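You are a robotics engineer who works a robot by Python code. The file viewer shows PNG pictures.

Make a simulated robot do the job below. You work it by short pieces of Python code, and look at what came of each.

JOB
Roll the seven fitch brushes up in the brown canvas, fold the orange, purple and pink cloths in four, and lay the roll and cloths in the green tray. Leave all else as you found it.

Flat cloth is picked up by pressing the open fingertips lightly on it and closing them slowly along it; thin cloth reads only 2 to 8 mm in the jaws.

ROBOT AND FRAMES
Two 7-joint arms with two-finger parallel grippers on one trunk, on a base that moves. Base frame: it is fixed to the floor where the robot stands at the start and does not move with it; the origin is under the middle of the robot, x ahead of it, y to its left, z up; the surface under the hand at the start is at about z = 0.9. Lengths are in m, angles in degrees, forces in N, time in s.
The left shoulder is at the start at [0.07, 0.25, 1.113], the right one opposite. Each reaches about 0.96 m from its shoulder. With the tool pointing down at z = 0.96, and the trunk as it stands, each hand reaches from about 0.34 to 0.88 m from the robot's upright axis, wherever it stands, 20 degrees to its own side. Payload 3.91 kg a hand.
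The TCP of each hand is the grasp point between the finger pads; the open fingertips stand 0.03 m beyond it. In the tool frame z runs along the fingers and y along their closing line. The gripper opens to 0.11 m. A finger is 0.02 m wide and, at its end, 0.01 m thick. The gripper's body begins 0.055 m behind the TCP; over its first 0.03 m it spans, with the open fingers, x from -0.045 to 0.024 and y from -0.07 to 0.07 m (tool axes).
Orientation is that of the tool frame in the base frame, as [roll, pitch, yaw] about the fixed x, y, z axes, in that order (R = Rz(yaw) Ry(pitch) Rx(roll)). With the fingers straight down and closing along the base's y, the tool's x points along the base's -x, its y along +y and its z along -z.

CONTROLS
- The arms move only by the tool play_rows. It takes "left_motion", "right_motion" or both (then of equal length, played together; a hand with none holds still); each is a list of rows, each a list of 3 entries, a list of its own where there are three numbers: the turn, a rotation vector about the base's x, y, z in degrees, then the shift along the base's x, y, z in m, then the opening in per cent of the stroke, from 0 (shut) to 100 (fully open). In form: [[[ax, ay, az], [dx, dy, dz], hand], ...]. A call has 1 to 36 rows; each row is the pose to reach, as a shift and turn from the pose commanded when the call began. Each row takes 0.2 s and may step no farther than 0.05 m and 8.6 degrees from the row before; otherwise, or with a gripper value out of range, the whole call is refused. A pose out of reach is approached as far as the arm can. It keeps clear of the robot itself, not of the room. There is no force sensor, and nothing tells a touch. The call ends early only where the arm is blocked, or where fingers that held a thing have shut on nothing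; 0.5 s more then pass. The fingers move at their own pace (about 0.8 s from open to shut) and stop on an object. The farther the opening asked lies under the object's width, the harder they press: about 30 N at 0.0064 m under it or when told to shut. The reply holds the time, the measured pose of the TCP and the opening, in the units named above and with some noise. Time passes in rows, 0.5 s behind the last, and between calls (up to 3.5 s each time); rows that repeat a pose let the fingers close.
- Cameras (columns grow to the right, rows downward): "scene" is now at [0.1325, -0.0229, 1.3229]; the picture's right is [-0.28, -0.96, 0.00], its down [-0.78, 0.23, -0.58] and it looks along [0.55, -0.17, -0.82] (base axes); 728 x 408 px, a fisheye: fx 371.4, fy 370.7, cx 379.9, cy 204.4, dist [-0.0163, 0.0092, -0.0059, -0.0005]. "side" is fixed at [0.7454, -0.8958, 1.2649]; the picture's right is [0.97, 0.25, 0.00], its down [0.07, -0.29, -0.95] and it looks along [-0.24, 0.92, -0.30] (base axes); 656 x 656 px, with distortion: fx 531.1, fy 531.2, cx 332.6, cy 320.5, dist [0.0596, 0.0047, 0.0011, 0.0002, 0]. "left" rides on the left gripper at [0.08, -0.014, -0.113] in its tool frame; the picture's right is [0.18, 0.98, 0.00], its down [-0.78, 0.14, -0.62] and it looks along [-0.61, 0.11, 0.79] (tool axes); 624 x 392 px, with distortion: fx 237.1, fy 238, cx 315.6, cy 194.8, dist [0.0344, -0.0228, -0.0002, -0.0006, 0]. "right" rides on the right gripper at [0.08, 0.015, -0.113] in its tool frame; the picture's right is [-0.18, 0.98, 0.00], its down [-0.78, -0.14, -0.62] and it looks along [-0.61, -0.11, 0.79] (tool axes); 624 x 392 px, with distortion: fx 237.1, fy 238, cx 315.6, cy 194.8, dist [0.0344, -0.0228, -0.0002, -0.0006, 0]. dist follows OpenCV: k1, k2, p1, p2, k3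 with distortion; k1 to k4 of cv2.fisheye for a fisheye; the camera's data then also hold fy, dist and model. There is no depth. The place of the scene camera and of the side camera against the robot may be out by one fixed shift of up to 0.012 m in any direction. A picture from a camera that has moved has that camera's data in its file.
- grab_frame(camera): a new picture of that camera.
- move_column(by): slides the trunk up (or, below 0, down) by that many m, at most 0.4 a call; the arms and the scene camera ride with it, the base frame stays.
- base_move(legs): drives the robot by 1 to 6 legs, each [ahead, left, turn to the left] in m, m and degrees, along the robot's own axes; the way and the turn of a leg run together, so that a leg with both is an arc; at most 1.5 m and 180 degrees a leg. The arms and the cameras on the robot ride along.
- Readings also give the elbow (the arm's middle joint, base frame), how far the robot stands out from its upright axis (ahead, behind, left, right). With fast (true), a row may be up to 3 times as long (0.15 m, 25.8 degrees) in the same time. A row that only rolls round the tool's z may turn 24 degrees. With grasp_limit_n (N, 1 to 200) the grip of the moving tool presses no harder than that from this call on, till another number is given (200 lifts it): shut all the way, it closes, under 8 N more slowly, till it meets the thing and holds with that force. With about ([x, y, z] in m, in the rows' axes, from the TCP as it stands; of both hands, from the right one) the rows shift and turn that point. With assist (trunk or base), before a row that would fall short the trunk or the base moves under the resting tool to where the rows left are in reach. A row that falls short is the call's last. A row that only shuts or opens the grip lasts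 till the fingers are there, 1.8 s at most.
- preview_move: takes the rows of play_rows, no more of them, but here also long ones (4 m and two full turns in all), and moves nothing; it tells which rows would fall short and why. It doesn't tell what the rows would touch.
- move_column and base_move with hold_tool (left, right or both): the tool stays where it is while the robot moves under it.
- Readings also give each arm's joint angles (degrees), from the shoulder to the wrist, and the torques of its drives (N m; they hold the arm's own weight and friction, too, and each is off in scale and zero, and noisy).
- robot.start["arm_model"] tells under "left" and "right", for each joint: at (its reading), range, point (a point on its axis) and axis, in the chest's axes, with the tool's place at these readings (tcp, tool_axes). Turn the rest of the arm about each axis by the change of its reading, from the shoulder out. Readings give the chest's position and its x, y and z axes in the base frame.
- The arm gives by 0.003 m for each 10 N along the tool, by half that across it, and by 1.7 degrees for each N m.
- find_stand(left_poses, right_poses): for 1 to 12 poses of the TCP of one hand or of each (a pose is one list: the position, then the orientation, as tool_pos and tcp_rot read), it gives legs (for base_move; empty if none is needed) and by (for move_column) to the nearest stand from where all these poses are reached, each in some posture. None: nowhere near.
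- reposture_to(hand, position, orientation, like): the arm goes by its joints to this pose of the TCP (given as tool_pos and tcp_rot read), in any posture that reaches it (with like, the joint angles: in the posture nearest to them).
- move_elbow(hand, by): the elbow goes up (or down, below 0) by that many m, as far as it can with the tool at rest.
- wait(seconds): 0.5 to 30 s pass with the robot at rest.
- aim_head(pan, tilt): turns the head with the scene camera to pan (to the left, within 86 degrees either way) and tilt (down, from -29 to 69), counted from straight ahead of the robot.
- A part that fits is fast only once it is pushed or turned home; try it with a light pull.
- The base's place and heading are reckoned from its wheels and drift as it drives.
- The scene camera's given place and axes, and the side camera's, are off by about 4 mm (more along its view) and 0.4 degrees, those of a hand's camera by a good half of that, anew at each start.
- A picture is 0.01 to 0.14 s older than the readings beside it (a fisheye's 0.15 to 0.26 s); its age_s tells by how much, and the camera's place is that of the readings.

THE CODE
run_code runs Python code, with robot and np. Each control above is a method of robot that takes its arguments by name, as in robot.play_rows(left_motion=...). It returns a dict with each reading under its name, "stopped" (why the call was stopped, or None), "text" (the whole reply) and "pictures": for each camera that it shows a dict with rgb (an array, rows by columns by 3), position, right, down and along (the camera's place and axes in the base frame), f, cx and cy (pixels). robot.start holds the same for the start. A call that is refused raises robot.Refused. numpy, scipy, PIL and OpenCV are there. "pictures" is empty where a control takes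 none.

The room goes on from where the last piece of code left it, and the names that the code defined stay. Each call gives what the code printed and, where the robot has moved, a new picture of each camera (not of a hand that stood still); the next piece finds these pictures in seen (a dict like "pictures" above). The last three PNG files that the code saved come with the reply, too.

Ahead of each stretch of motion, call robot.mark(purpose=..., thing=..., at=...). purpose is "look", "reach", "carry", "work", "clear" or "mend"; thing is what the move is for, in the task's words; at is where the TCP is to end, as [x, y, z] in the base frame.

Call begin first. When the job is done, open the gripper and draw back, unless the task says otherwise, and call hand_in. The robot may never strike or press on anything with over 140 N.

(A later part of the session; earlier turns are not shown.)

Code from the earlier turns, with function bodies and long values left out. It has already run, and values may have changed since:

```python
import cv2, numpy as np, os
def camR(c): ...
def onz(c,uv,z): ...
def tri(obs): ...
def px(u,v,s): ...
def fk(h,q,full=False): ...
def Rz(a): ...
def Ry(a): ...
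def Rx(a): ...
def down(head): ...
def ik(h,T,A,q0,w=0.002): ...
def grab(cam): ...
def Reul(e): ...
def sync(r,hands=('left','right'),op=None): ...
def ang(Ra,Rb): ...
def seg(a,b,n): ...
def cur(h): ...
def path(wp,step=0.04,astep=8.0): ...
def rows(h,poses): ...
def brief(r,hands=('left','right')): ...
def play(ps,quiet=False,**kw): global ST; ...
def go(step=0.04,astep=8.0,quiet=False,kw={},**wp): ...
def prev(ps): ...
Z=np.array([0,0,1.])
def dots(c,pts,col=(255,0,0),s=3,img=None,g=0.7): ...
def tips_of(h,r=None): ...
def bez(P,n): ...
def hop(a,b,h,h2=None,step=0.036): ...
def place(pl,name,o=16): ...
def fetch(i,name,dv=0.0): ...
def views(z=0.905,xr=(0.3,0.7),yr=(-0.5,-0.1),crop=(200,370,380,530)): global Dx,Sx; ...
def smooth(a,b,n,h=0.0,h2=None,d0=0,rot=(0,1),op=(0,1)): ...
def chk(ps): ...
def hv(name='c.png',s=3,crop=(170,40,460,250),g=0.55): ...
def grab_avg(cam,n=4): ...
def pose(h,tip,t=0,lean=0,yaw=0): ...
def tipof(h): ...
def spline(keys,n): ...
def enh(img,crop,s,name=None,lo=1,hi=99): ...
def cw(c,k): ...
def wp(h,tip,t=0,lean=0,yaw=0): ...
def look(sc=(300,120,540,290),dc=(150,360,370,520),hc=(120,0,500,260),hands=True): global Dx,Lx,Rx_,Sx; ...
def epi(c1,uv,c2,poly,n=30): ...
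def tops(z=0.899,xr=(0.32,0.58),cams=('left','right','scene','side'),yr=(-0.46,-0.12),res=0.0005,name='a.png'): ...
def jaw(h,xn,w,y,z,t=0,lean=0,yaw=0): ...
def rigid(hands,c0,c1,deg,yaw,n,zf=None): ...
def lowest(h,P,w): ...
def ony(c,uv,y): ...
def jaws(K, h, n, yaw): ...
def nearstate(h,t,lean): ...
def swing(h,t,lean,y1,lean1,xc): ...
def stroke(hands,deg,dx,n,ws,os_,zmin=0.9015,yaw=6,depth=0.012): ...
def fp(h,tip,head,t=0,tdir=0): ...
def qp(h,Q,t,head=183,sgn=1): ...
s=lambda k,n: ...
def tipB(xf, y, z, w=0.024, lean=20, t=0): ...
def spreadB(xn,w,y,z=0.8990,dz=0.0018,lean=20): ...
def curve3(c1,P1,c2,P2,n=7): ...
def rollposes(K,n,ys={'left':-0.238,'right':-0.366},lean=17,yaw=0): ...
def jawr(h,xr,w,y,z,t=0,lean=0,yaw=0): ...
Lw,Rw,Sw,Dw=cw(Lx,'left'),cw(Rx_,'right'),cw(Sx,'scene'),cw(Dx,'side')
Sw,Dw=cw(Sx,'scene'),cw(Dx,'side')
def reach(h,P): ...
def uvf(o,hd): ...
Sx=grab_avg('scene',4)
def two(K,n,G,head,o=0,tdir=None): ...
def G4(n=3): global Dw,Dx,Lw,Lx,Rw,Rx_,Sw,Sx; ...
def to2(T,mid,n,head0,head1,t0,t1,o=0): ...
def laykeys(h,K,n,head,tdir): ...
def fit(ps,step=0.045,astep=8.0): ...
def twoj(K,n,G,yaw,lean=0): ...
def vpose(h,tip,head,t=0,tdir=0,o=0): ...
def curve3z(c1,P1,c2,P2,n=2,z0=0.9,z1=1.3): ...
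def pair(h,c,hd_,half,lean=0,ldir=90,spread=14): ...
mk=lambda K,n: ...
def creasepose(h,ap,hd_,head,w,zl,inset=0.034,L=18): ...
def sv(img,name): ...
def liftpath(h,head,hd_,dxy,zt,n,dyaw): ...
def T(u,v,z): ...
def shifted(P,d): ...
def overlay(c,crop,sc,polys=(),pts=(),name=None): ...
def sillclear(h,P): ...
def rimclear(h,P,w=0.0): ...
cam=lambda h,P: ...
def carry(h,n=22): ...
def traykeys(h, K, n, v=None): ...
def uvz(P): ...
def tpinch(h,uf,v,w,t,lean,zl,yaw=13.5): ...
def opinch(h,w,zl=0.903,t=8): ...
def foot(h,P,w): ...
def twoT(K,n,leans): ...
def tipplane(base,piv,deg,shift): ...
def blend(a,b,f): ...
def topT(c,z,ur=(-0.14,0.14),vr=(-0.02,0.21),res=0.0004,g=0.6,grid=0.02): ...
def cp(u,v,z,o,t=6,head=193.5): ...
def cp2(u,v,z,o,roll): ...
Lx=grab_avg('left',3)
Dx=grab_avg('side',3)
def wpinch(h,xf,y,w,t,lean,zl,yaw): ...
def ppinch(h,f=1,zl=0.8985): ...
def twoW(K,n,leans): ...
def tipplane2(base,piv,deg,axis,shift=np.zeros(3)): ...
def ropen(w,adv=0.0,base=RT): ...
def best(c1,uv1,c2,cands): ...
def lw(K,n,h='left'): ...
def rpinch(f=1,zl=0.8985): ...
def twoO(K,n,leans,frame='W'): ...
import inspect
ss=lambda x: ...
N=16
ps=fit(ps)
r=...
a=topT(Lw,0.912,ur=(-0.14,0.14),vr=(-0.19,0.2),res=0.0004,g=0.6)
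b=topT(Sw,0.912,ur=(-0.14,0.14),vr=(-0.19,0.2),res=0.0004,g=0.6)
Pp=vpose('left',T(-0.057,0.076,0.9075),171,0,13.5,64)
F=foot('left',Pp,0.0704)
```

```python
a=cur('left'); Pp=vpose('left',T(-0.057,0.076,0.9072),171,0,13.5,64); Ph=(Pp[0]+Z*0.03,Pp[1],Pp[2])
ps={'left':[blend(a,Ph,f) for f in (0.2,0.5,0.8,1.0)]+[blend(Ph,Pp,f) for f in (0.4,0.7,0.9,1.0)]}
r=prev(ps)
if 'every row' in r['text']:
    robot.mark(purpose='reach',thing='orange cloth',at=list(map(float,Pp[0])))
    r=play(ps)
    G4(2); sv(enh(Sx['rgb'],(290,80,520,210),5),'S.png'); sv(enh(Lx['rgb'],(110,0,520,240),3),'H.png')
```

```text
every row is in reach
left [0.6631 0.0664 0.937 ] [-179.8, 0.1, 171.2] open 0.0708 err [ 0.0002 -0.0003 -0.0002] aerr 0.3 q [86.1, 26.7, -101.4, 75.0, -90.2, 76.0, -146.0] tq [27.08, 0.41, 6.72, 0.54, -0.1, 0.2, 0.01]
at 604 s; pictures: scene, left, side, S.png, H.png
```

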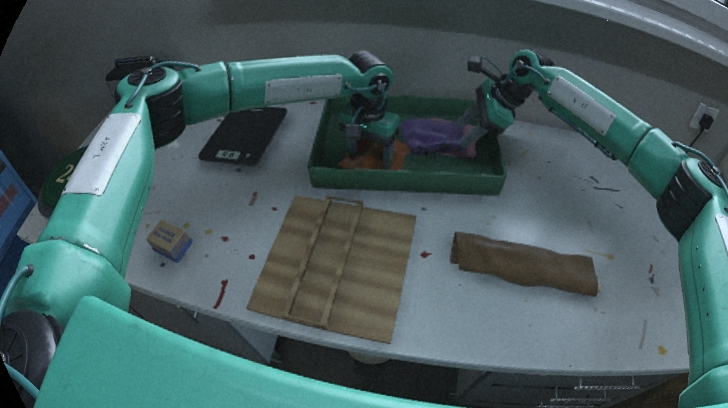

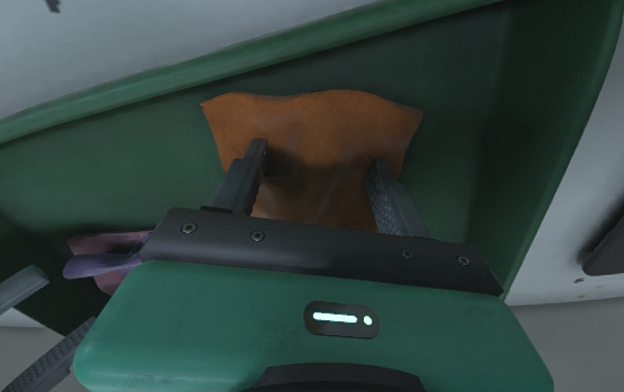

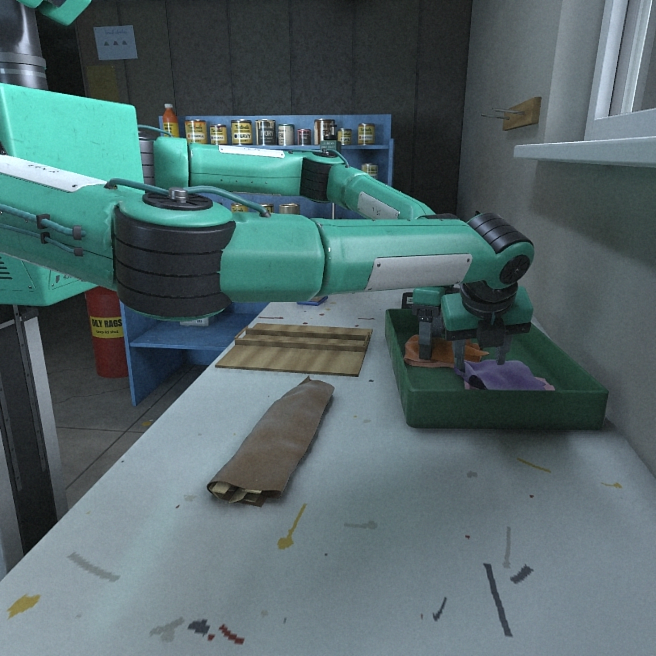

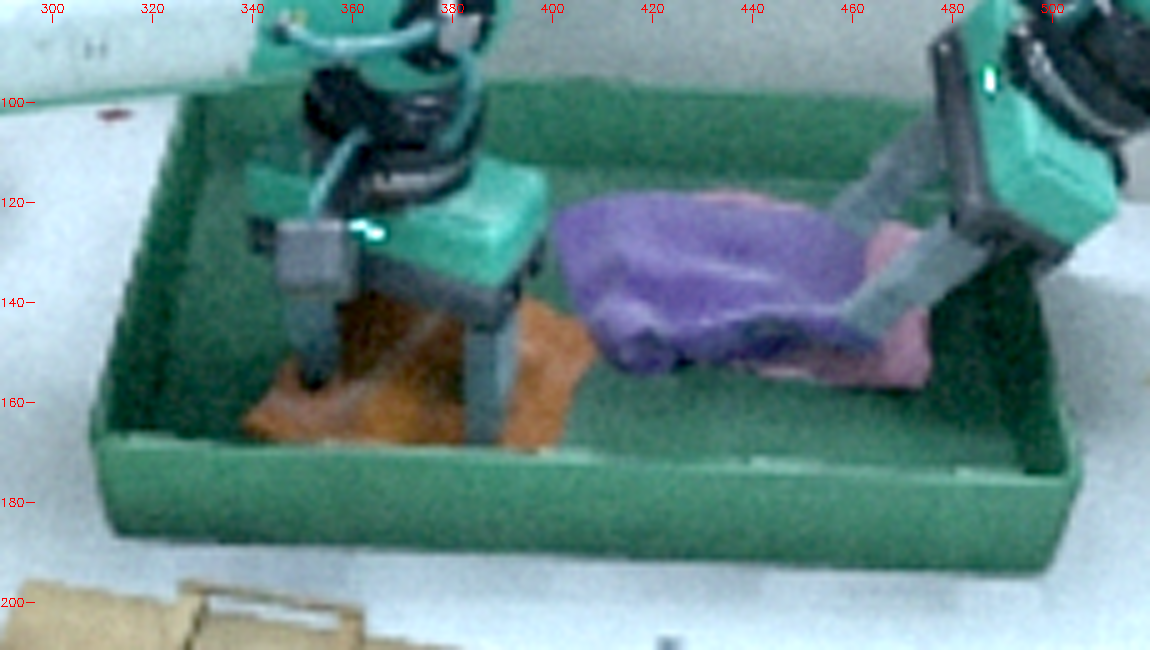

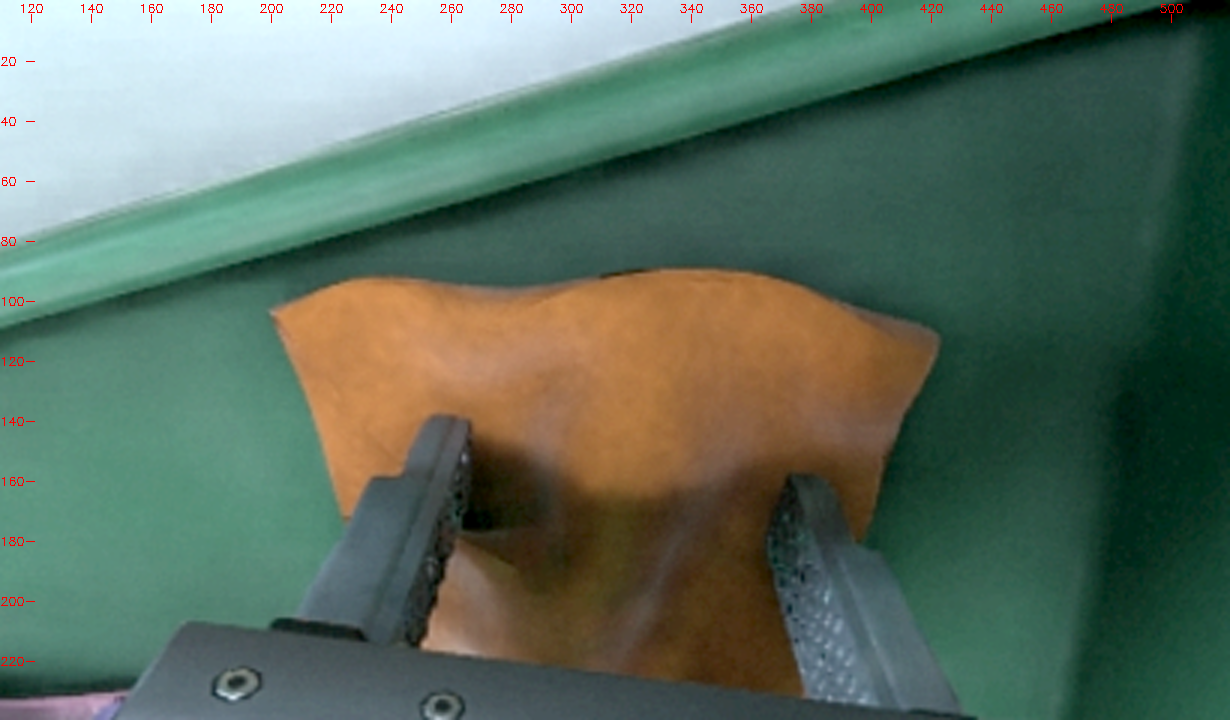

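```python
C0=np.array([-0.033,0.07]); P0=np.array([-0.057,0.076])
def twist(K,n):
    out=[]
    for cu,cv,th,z,o in spline(K,n):
        t=np.radians(th); d=P0-C0; q=np.array([cu,cv])+np.array([[np.cos(t),-np.sin(t)],[np.sin(t),np.cos(t)]])@d
        out.append(vpose('left',T(q[0],q[1],z),171+th,0,13.5,o))
    return {'left':out}
K=[(-0.033,0.07,0,0.9072,64),(-0.033,0.07,0,0.9053,64),(-0.031,0.081,3,0.9053,64),(-0.028,0.097,16,0.9053,64)]
ps=twist(K,7); chk(ps); r=prev(ps)
if 'every row' in r['text']:
    robot.mark(purpose='work',thing='orange cloth',at=list(map(float,ps['left'][-1][0])))
    r=play(ps)
    G4(2); sv(enh(Sx['rgb'],(290,80,520,210),5),'S.png'); sv(enh(Lx['rgb'],(110,0,520,240),3),'H.png')
```

```text
left 7 max step 0.005 max turn 7.1
every row is in reach
left [0.6626 0.0875 0.9361] [179.8, 0.1, -173.3] open 0.0708 err [0.0002 0.0002 0.0008] aerr 0.4 q [86.9, 28.4, -102.7, 75.2, -89.4, 75.5, -132.2] tq [26.21, 1.78, 6.67, 0.39, 0.14, 0.17, 0.0]
at 606 s; pictures: scene, left, side, S.png, H.png
```

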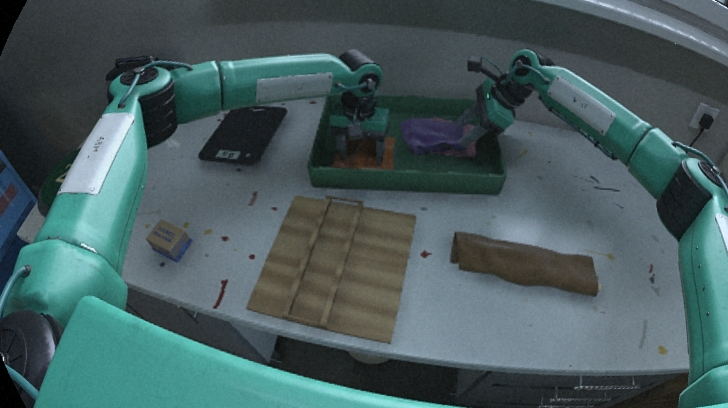

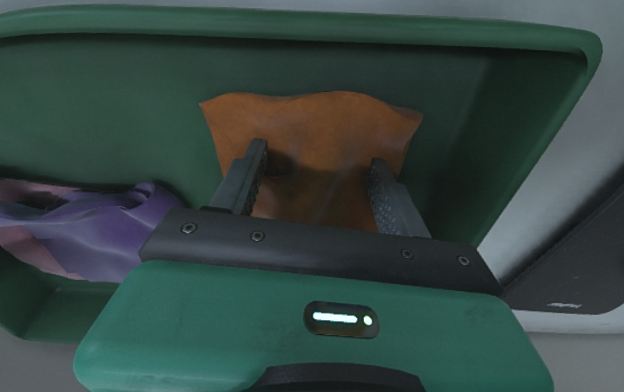

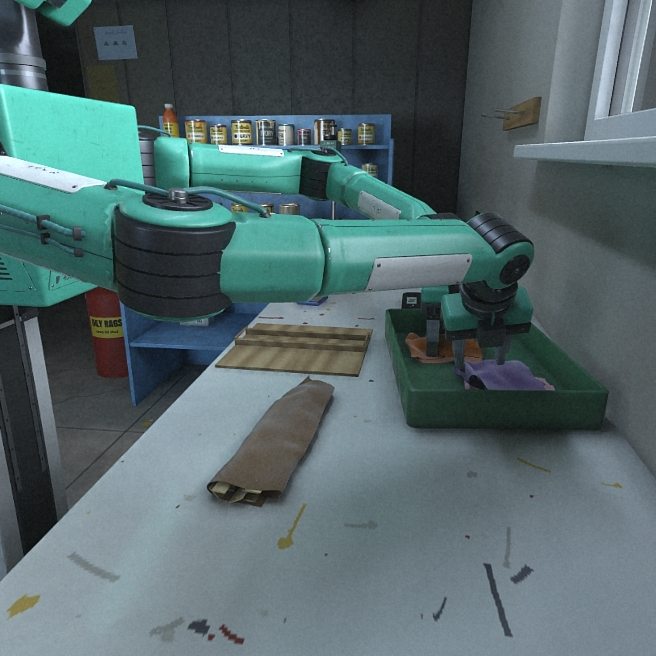

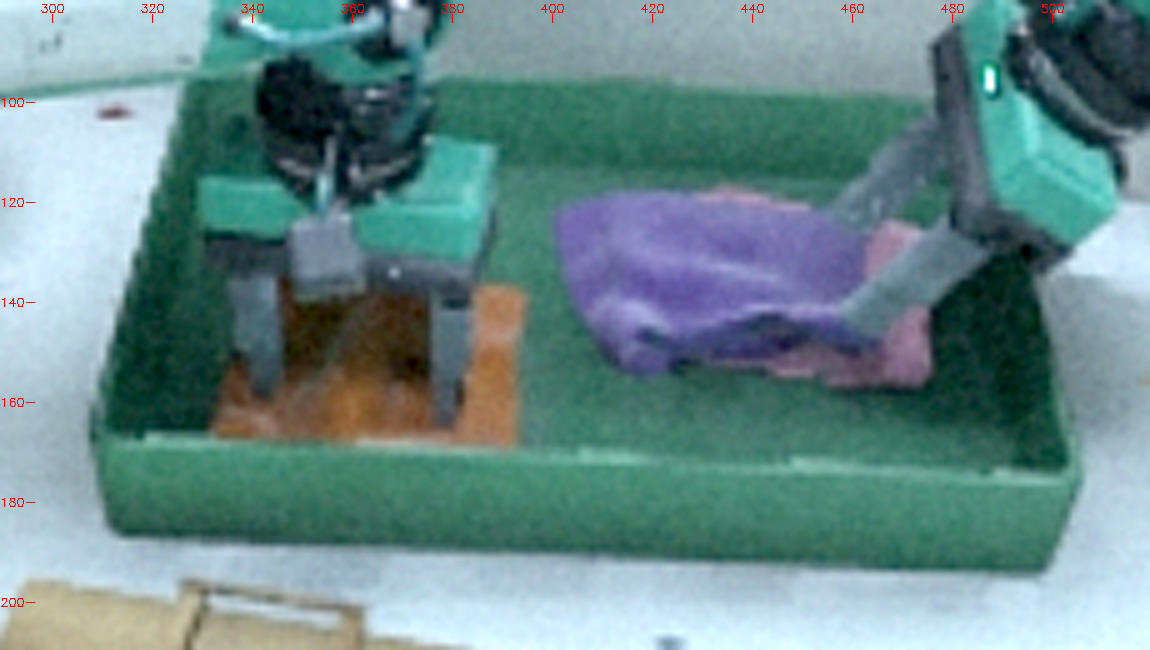

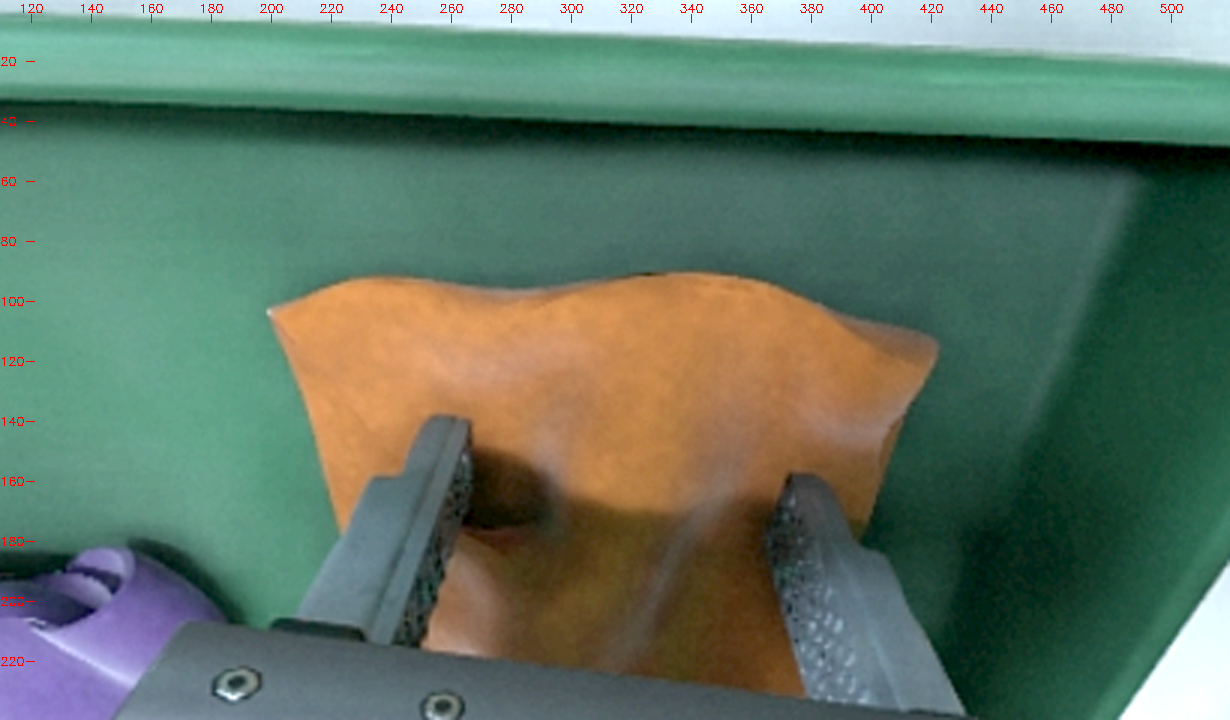

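```python
K=[(-0.028,0.097,16,0.9053,64),(-0.027,0.102,38,0.9053,64),(-0.027,0.103,60,0.9053,64),(-0.022,0.103,84,0.9053,64),(0.0,0.095,106,0.9053,64)]
ps=twist(K,16); chk(ps); print([round(rimclear('left',P,0.07),3) for P in ps['left']]); r=prev(ps)
if 'every row' in r['text']:
    robot.mark(purpose='work',thing='orange cloth',at=list(map(float,ps['left'][-1][0])))
    r=play(ps)
    G4(3); sv(enh(Sx['rgb'],(290,80,520,210),5),'S.png'); sv(enh(Lx['rgb'],(110,0,520,240),3),'H.png'); sv(enh(Dx['rgb'],(380,300,620,440),5),'D.png')
```

```text
left 16 max step 0.010 max turn 6.1
[0.038, 0.038, 0.039, 0.04, 0.041, 0.042, 0.04, 0.038, 0.038, 0.038, 0.038, 0.04, 0.042, 0.047, 0.054, 0.061]
every row is in reach
left [0.7206 0.0756 0.9358] [179.5, 0.1, -83.1] open 0.0709 err [0.0001 0.001  0.0005] aerr 0.5 q [85.2, 19.6, -100.4, 57.8, -87.3, 77.6, -50.8] tq [28.22, 1.09, 5.6, 0.14, -0.1, -0.33, 0.0]
at 609 s; pictures: scene, left, side, S.png, H.png, D.png
```

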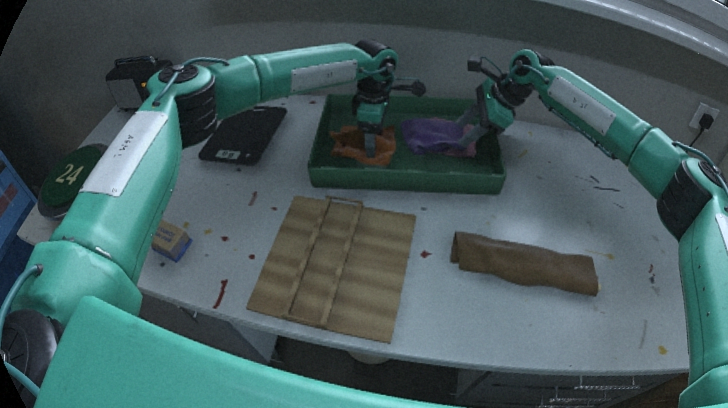

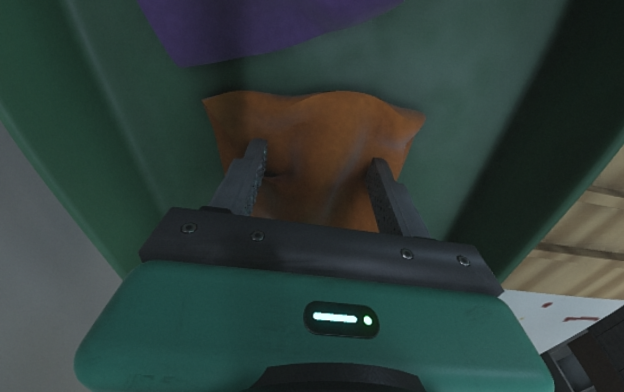

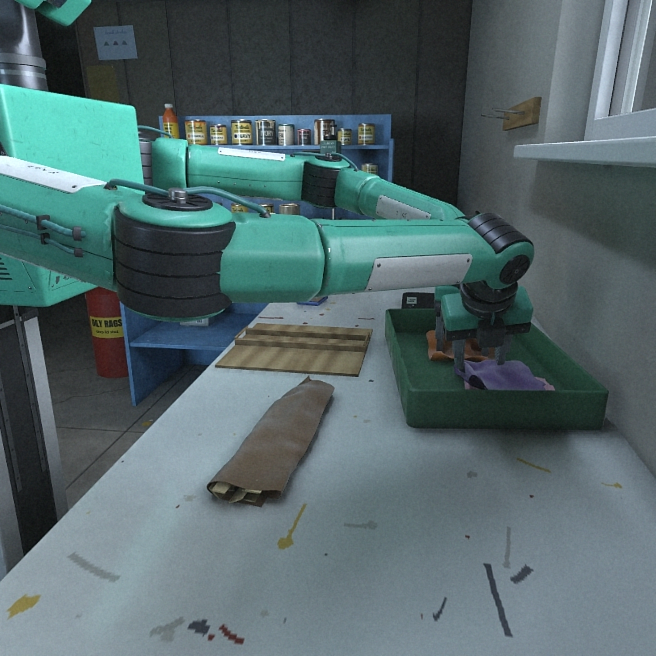

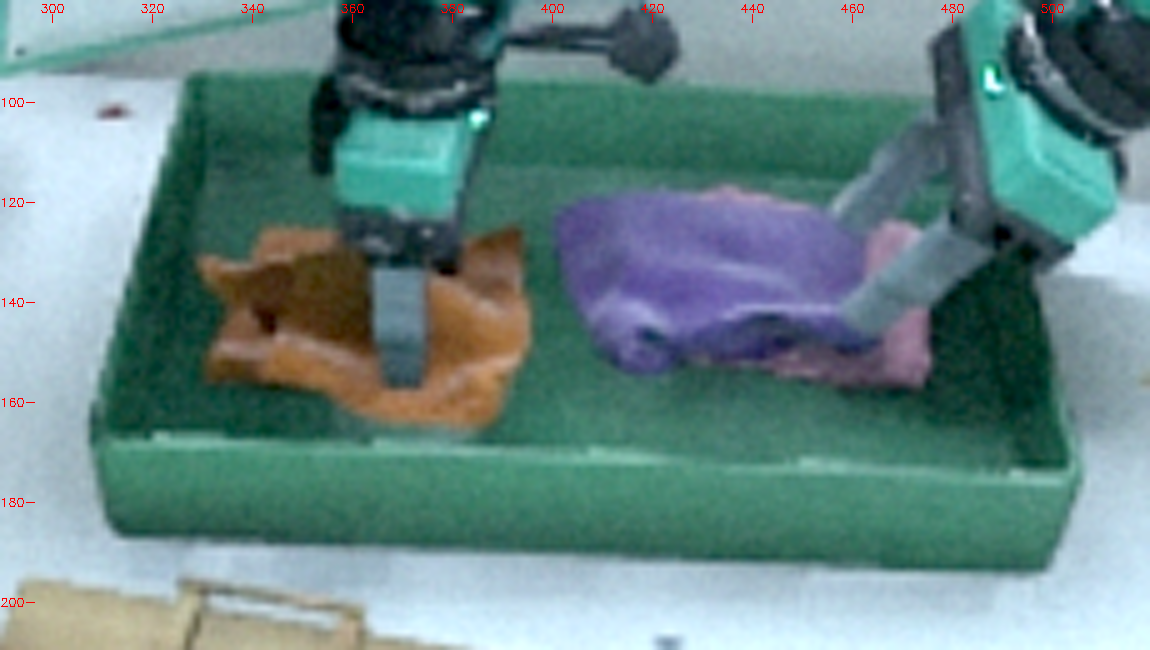

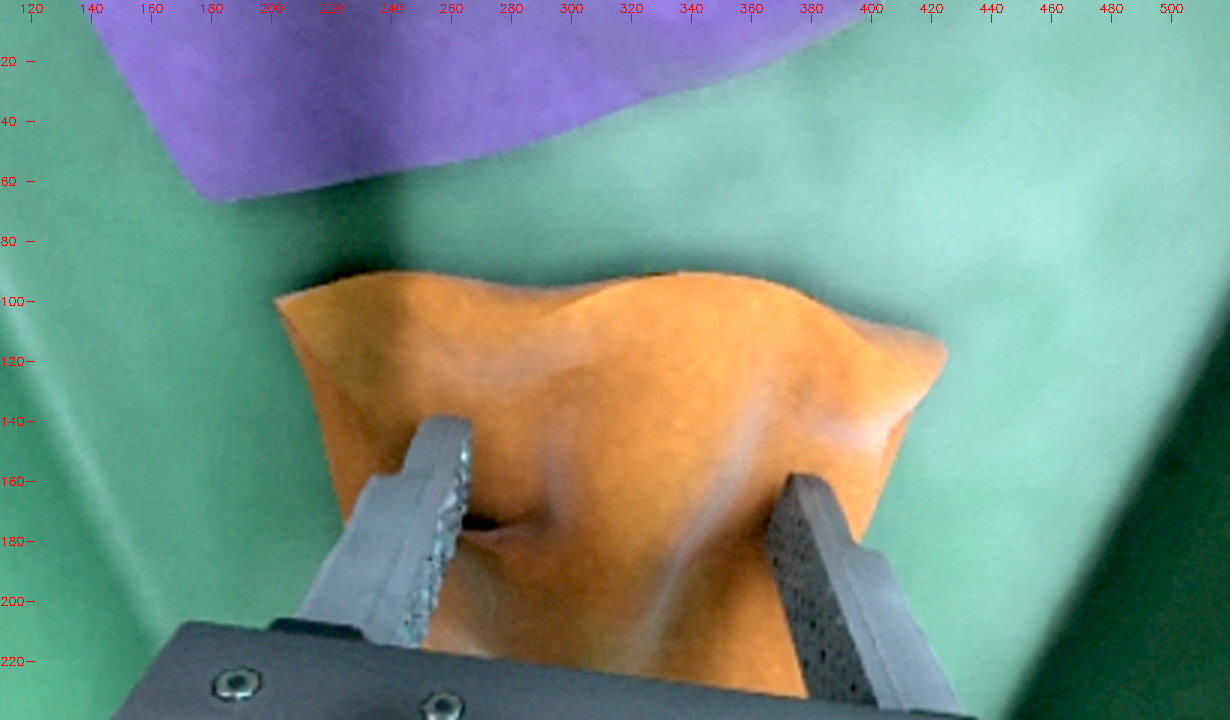

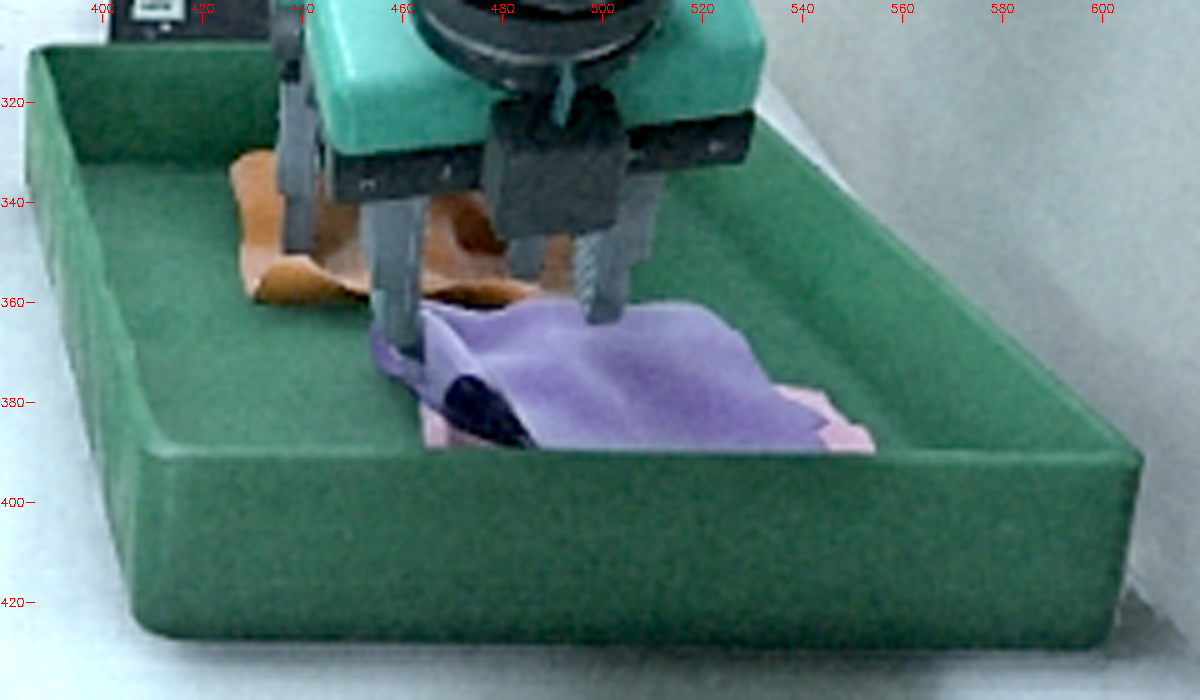

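```python
a=topT(Lw,0.91,ur=(-0.13,0.13),vr=(-0.03,0.2),res=0.0004,g=0.6); b=topT(Sw,0.91,ur=(-0.13,0.13),vr=(-0.03,0.2),res=0.0004,g=0.6)
sv(np.hstack([a,b]),'T.png')
for s_,d_ in [((389,165),(430.5,359)),((333,155),(427,332)),((331,150),(430,330))]:
    p,e=tri([(Sw,np.array(s_,float)),(Dw,np.array(d_,float))]); print(uvz(p),e)
p,e=tri([(Lw,np.array((425,117.))),(Dw,np.array((430.5,359)))]); print(uvz(p),e)
```

```text
[-0.058  0.037  0.902] [0.0034, 0.0034]
[-0.046  0.161  0.912] [0.0033, 0.0033]
[-0.038  0.167  0.917] [0.0011, 0.0011]
[-0.06   0.036  0.908] [0.0039, 0.0039]
at 609 s; pictures: T.png
```

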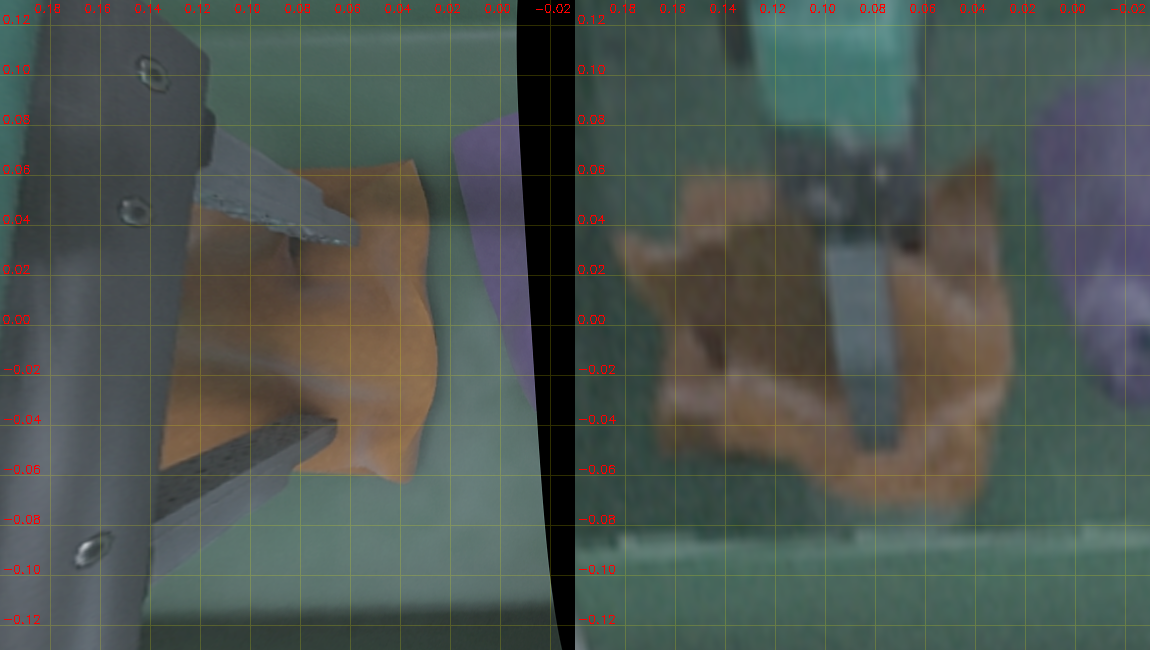

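```python
for ua in (-0.05,-0.04,-0.03):
  for t in (4,8):
    for (vl,ll,vr,lr) in ((0.118,22,0.047,32),(0.118,25,0.047,29)):
        w=0.052
        PL=tpinch('left',ua+0.032,vl,w,t,ll,0.903); PR=tpinch('right',ua+0.032,vr,w,t,lr,0.903)
        print(ua,t,ll,lr,'rim',round(rimclear('left',PL,w),3),round(rimclear('right',PR,w),3),'cam',round(float(np.linalg.norm(cam('left',PL)-cam('right',PR))),3),lowest('right',PR,w))
```

```text
-0.05 4 22 32 rim 0.014 0.01 cam 0.058 [0.903, 0.9575]
-0.05 4 25 29 rim 0.01 0.012 cam 0.058 [0.903, 0.9614]
-0.05 8 22 32 rim 0.014 0.006 cam 0.058 [0.903, 0.9582]
-0.05 8 25 29 rim 0.011 0.008 cam 0.058 [0.903, 0.962]
-0.04 4 22 32 rim 0.014 0.018 cam 0.058 [0.903, 0.9575]
-0.04 4 25 29 rim 0.01 0.019 cam 0.058 [0.903, 0.9614]
-0.04 8 22 32 rim 0.014 0.014 cam 0.058 [0.903, 0.9582]
-0.04 8 25 29 rim 0.011 0.015 cam 0.058 [0.903, 0.962]
-0.03 4 22 32 rim 0.014 0.027 cam 0.058 [0.903, 0.9575]
-0.03 4 25 29 rim 0.01 0.028 cam 0.058 [0.903, 0.9614]
-0.03 8 22 32 rim 0.014 0.023 cam 0.058 [0.903, 0.9582]
-0.03 8 25 29 rim 0.011 0.024 cam 0.058 [0.903, 0.962]
at 609 s; pictures: none, as the robot has not moved
```

```python
K=[(0.0,0.095,106,0.9053,64),(0.008,0.093,110,0.9053,64),(0.019,0.091,114,0.9053,64)]
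ps=twist(K,4); chk(ps); r=prev(ps)
if 'every row' in r['text']:
    robot.mark(purpose='work',thing='orange cloth',at=list(map(float,ps['left'][-1][0])))
    r=play(ps)
w=0.052
PL=tpinch('left',0.0,0.118,w,7,23,0.903); PR=tpinch('right',0.0,0.045,w,7,32,0.903)
HL=(PL[0]+Z*0.045,PL[1],PL[2]); HR=(PR[0]+Z*0.047,PR[1],PR[2])
a=cur('left'); a2=(a[0]+Z*0.034,a[1],a[2]); b=cur('right')
N=12; ps={'left':[],'right':[]}
for i in range(1,N+1):
    f=ss((i-2)/(N-4)); up=ss(i/3.5)
    P=blend(a,(HL[0]-Z*0.045,HL[1],HL[2]),f); ps['left'].append((P[0]+Z*0.045*up,P[1],P[2]))
    g=ss((i-2)/(N-2)); P=blend(b,HR,g); ps['right'].append((P[0]+Z*0.012*np.sin(np.pi*g),P[1],P[2]))
chk(ps)
for h in ps: print(h,[round(rimclear(h,P,P[2]*0.0011),3) for P in ps[h]],[lowest(h,P,P[2]*0.0011)[0] for P in ps[h]])
print([round(float(np.linalg.norm(cam('left',a_)-cam('right',b_))),3) for a_,b_ in zip(ps['left'],ps['right'])])
r=prev(ps)
```

```text
left 4 max step 0.007 max turn 2.0
every row is in reach
left [0.7428 0.0771 0.9358] [179.9, -0.1, -74.9] open 0.0709 err [-0.0004  0.0008  0.0005] aerr 0.2 q [84.6, 16.3, -99.9, 50.3, -86.7, 77.7, -46.8] tq [28.25, 0.08, 5.2, 0.15, -0.26, -0.41, 0.02]
left 12 max step 0.018 max turn 4.4
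right 12 max step 0.024 max turn 0.3
left [0.049, 0.052, 0.057, 0.065, 0.074, 0.079, 0.069, 0.062, 0.055, 0.052, 0.052, 0.052] [0.9142, 0.9326, 0.9477, 0.9498, 0.9493, 0.9489, 0.9485, 0.9482, 0.948, 0.948, 0.948, 0.948]
right [0.052, 0.052, 0.056, 0.059, 0.066, 0.07, 0.069, 0.066, 0.064, 0.061, 0.058, 0.057] [0.9535, 0.9535, 0.9545, 0.957, 0.9603, 0.963, 0.9638, 0.962, 0.9583, 0.9542, 0.9512, 0.95]
[0.139, 0.132, 0.125, 0.122, 0.117, 0.113, 0.108, 0.102, 0.093, 0.08, 0.068, 0.063]
every row is in reach
at 611 s; pictures: scene, left, side
```

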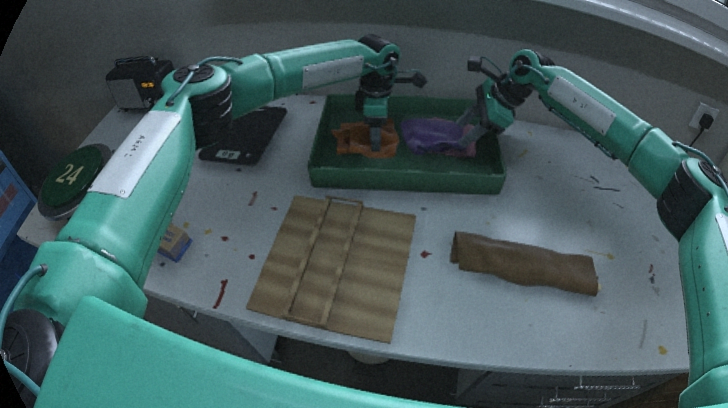

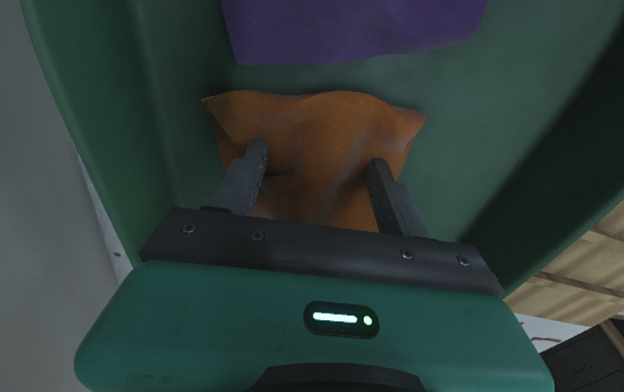

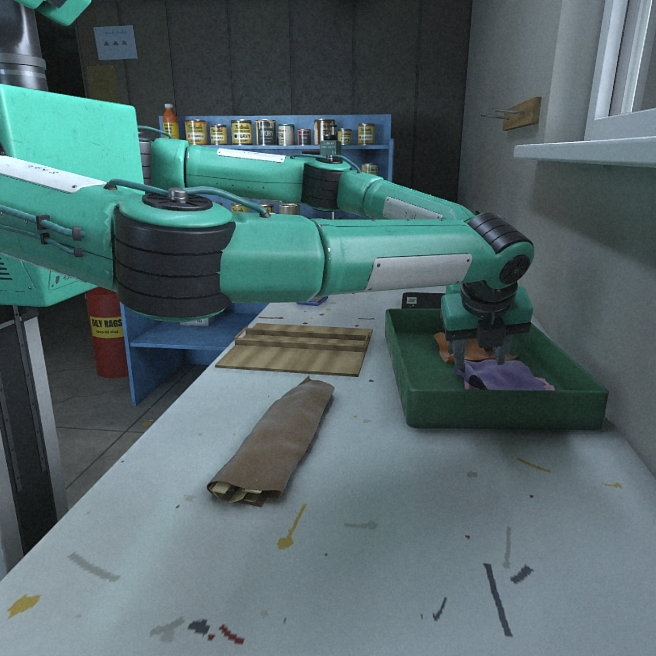

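```python
robot.mark(purpose='reach',thing='orange cloth',at=list(map(float,HL[0])))
r=play(ps)
G4(4); sv(enh(Sx['rgb'],(290,80,520,210),5),'S.png')
a=overlay(Lw,(160,20,460,240),3,foot('left',PL,w)+foot('right',PR,w)); b=overlay(Rw,(160,0,460,220),3,foot('left',PL,w)+foot('right',PR,w)); sv(np.vstack([a,b]),'H.png')
a=topT(Lw,0.91,ur=(-0.08,0.13),vr=(-0.01,0.2),res=0.0004,g=0.6); b=topT(Rw,0.91,ur=(-0.08,0.13),vr=(-0.01,0.2),res=0.0004,g=0.6);c=topT(Sw,0.91,ur=(-0.08,0.13),vr=(-0.01,0.2),res=0.0004,g=0.6)
sv(np.hstack([a,b,c]),'T.png')
```

```text
left [0.6774 0.1262 0.9833] [-172.6, -22.8, -79.2] open 0.0516 err [-0.0001  0.0008 -0.0004] aerr 0.3 q [83.3, 41.2, -92.2, 80.2, -81.8, 61.5, -48.3] tq [25.72, 1.75, 8.45, 1.53, 0.23, -0.35, 0.03]
right [0.706  0.0219 0.9878] [172.0, -31.6, 107.8] open 0.0519 err [-0.0002  0.0003  0.0009] aerr 0.3 q [79.9, 5.0, -86.2, 54.3, -78.2, 61.2, -56.5] tq [26.4, -0.71, 8.68, 2.06, 0.52, -0.51, 0.0]
at 614 s; pictures: scene, right, left, side, S.png, H.png, T.png
```

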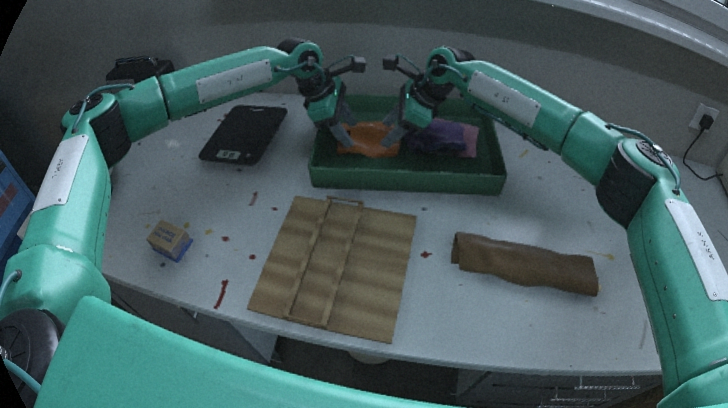

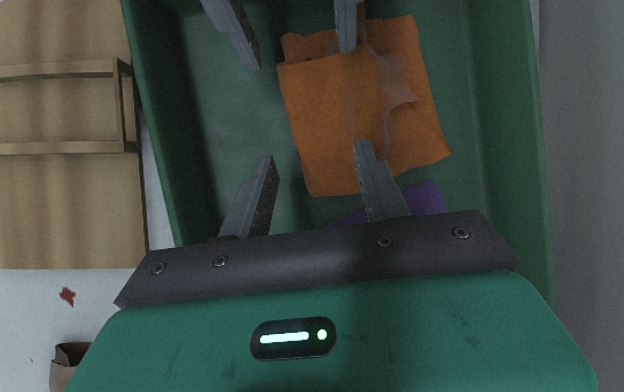

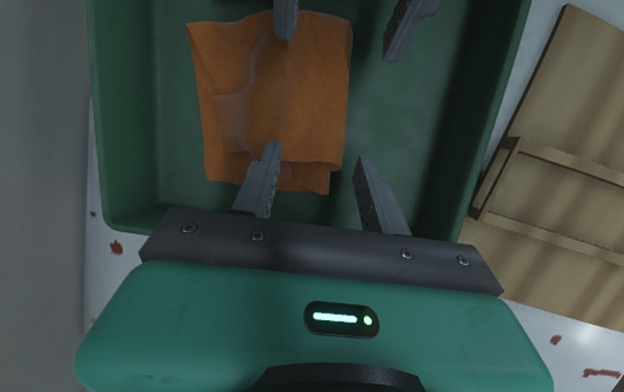

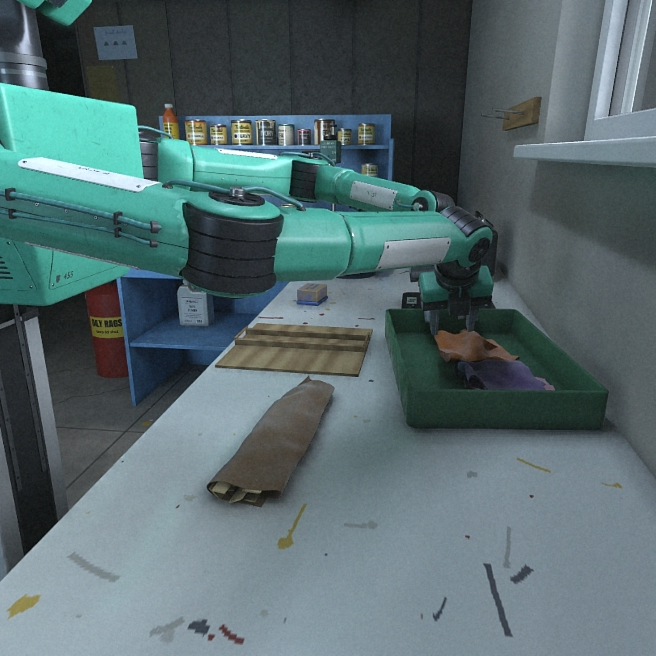

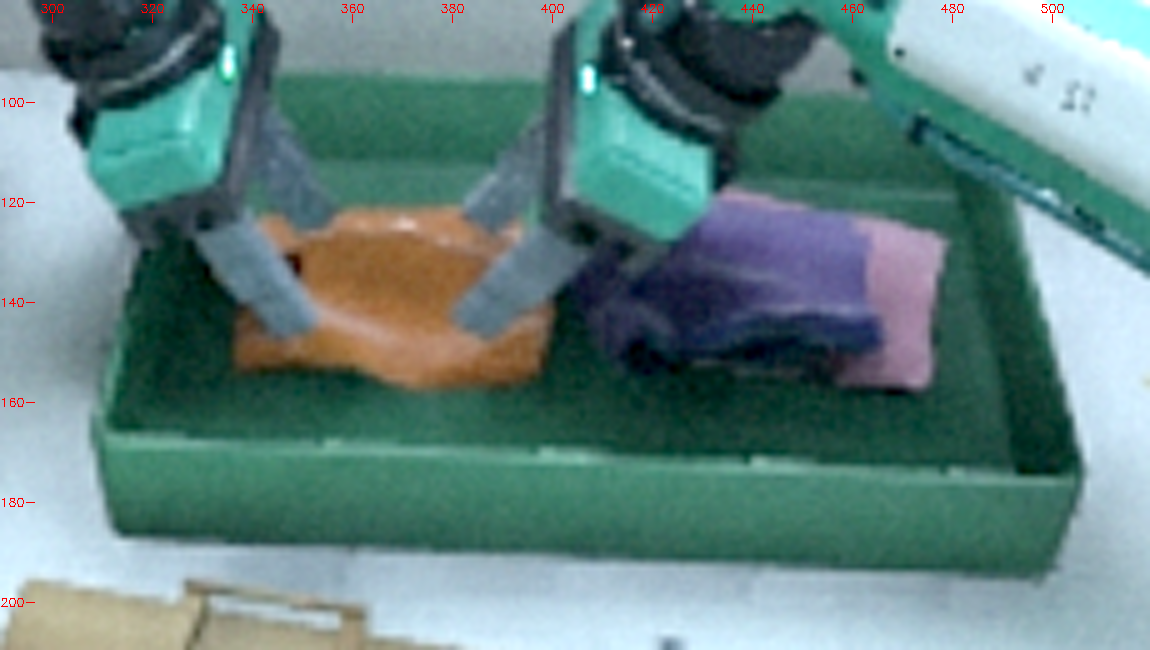

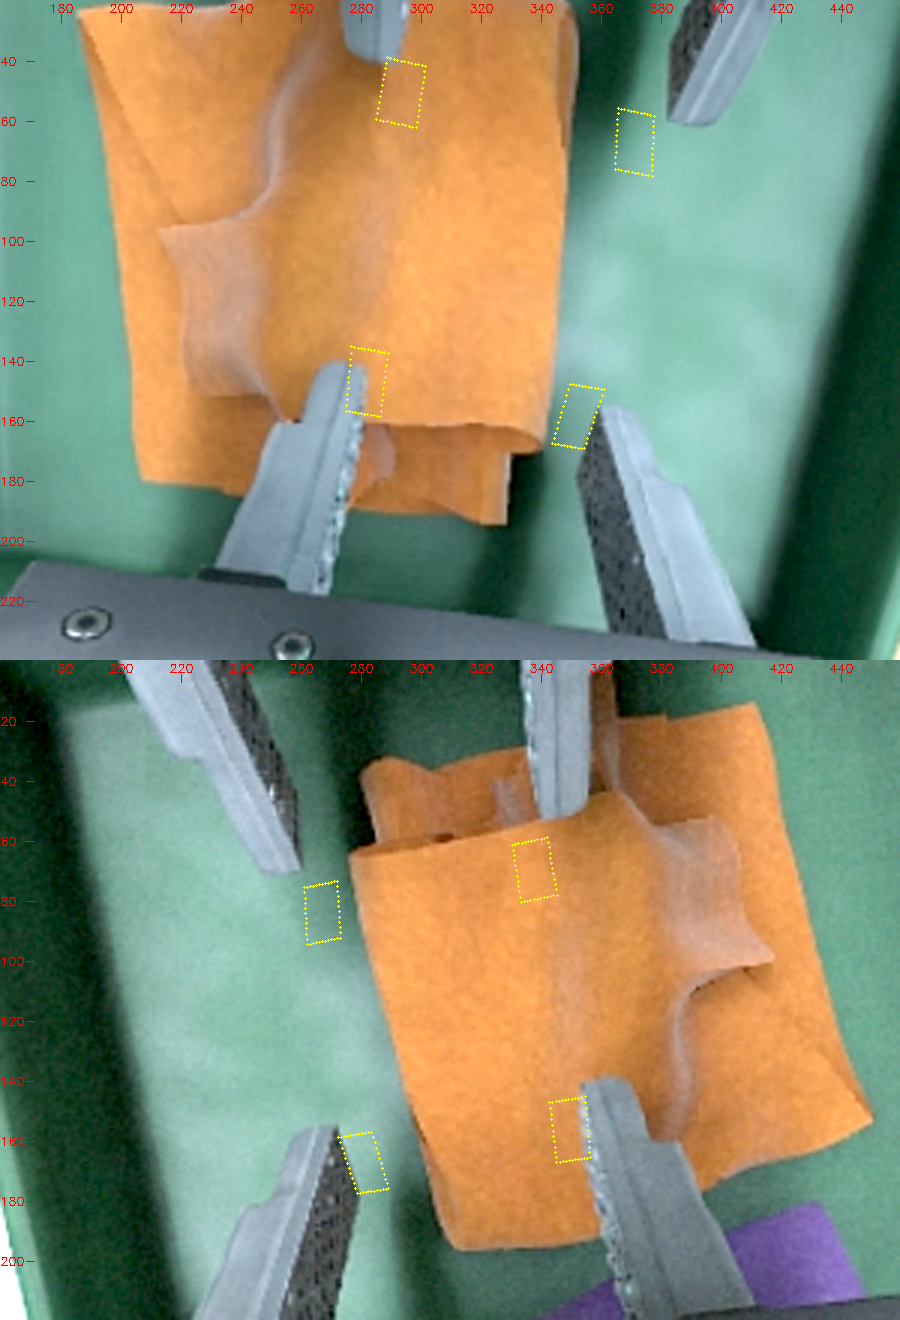

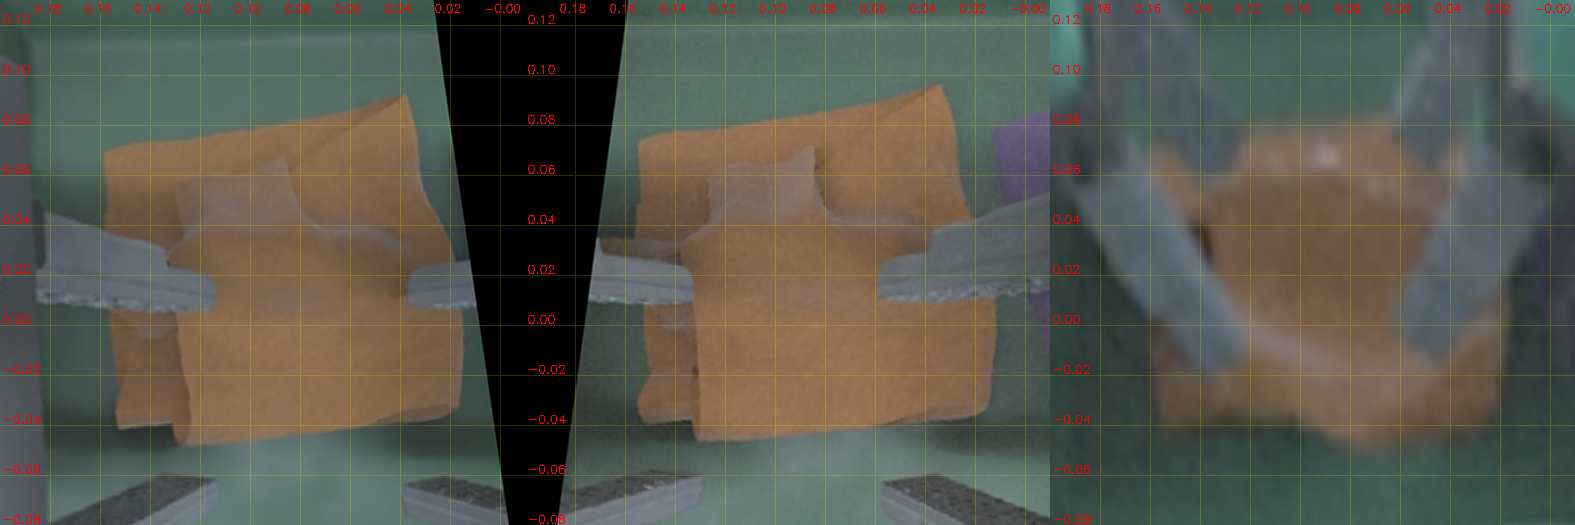

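```python
w=0.052; YW=16.5
GL=dict(uf=-0.009,v=0.104,lean=26); GR=dict(uf=-0.004,v=0.040,lean=32)
PL=tpinch('left',GL['uf'],GL['v'],w,7,GL['lean'],0.9032,YW); PR=tpinch('right',GR['uf'],GR['v'],w,7,GR['lean'],0.9042,YW)
print(rimclear('left',PL,w),rimclear('right',PR,w),np.linalg.norm(cam('left',PL)-cam('right',PR)))
a=overlay(Lw,(160,20,460,240),3,foot('left',PL,w)+foot('right',PR,w)); b=overlay(Rw,(160,0,460,220),3,foot('left',PL,w)+foot('right',PR,w)); sv(np.vstack([a,b]),'H.png')
ps={}
for h,P in (('left',PL),('right',PR)):
    a=cur(h); Ph=(P[0]+Z*0.028,P[1],P[2]); ps[h]=[blend(a,Ph,f) for f in (0.3,0.7,1.0)]+[blend(Ph,P,f) for f in (0.35,0.65,0.88,1.0)]
print([round(float(np.linalg.norm(cam('left',a_)-cam('right',b_))),3) for a_,b_ in zip(ps['left'],ps['right'])])
r=prev(ps)
```

```text
0.013717698390404326 0.022383478285307127 0.06294439104078074
[0.063, 0.063, 0.063, 0.063, 0.063, 0.063, 0.063]
every row is in reach
at 614 s; pictures: scene, side, H.png
```

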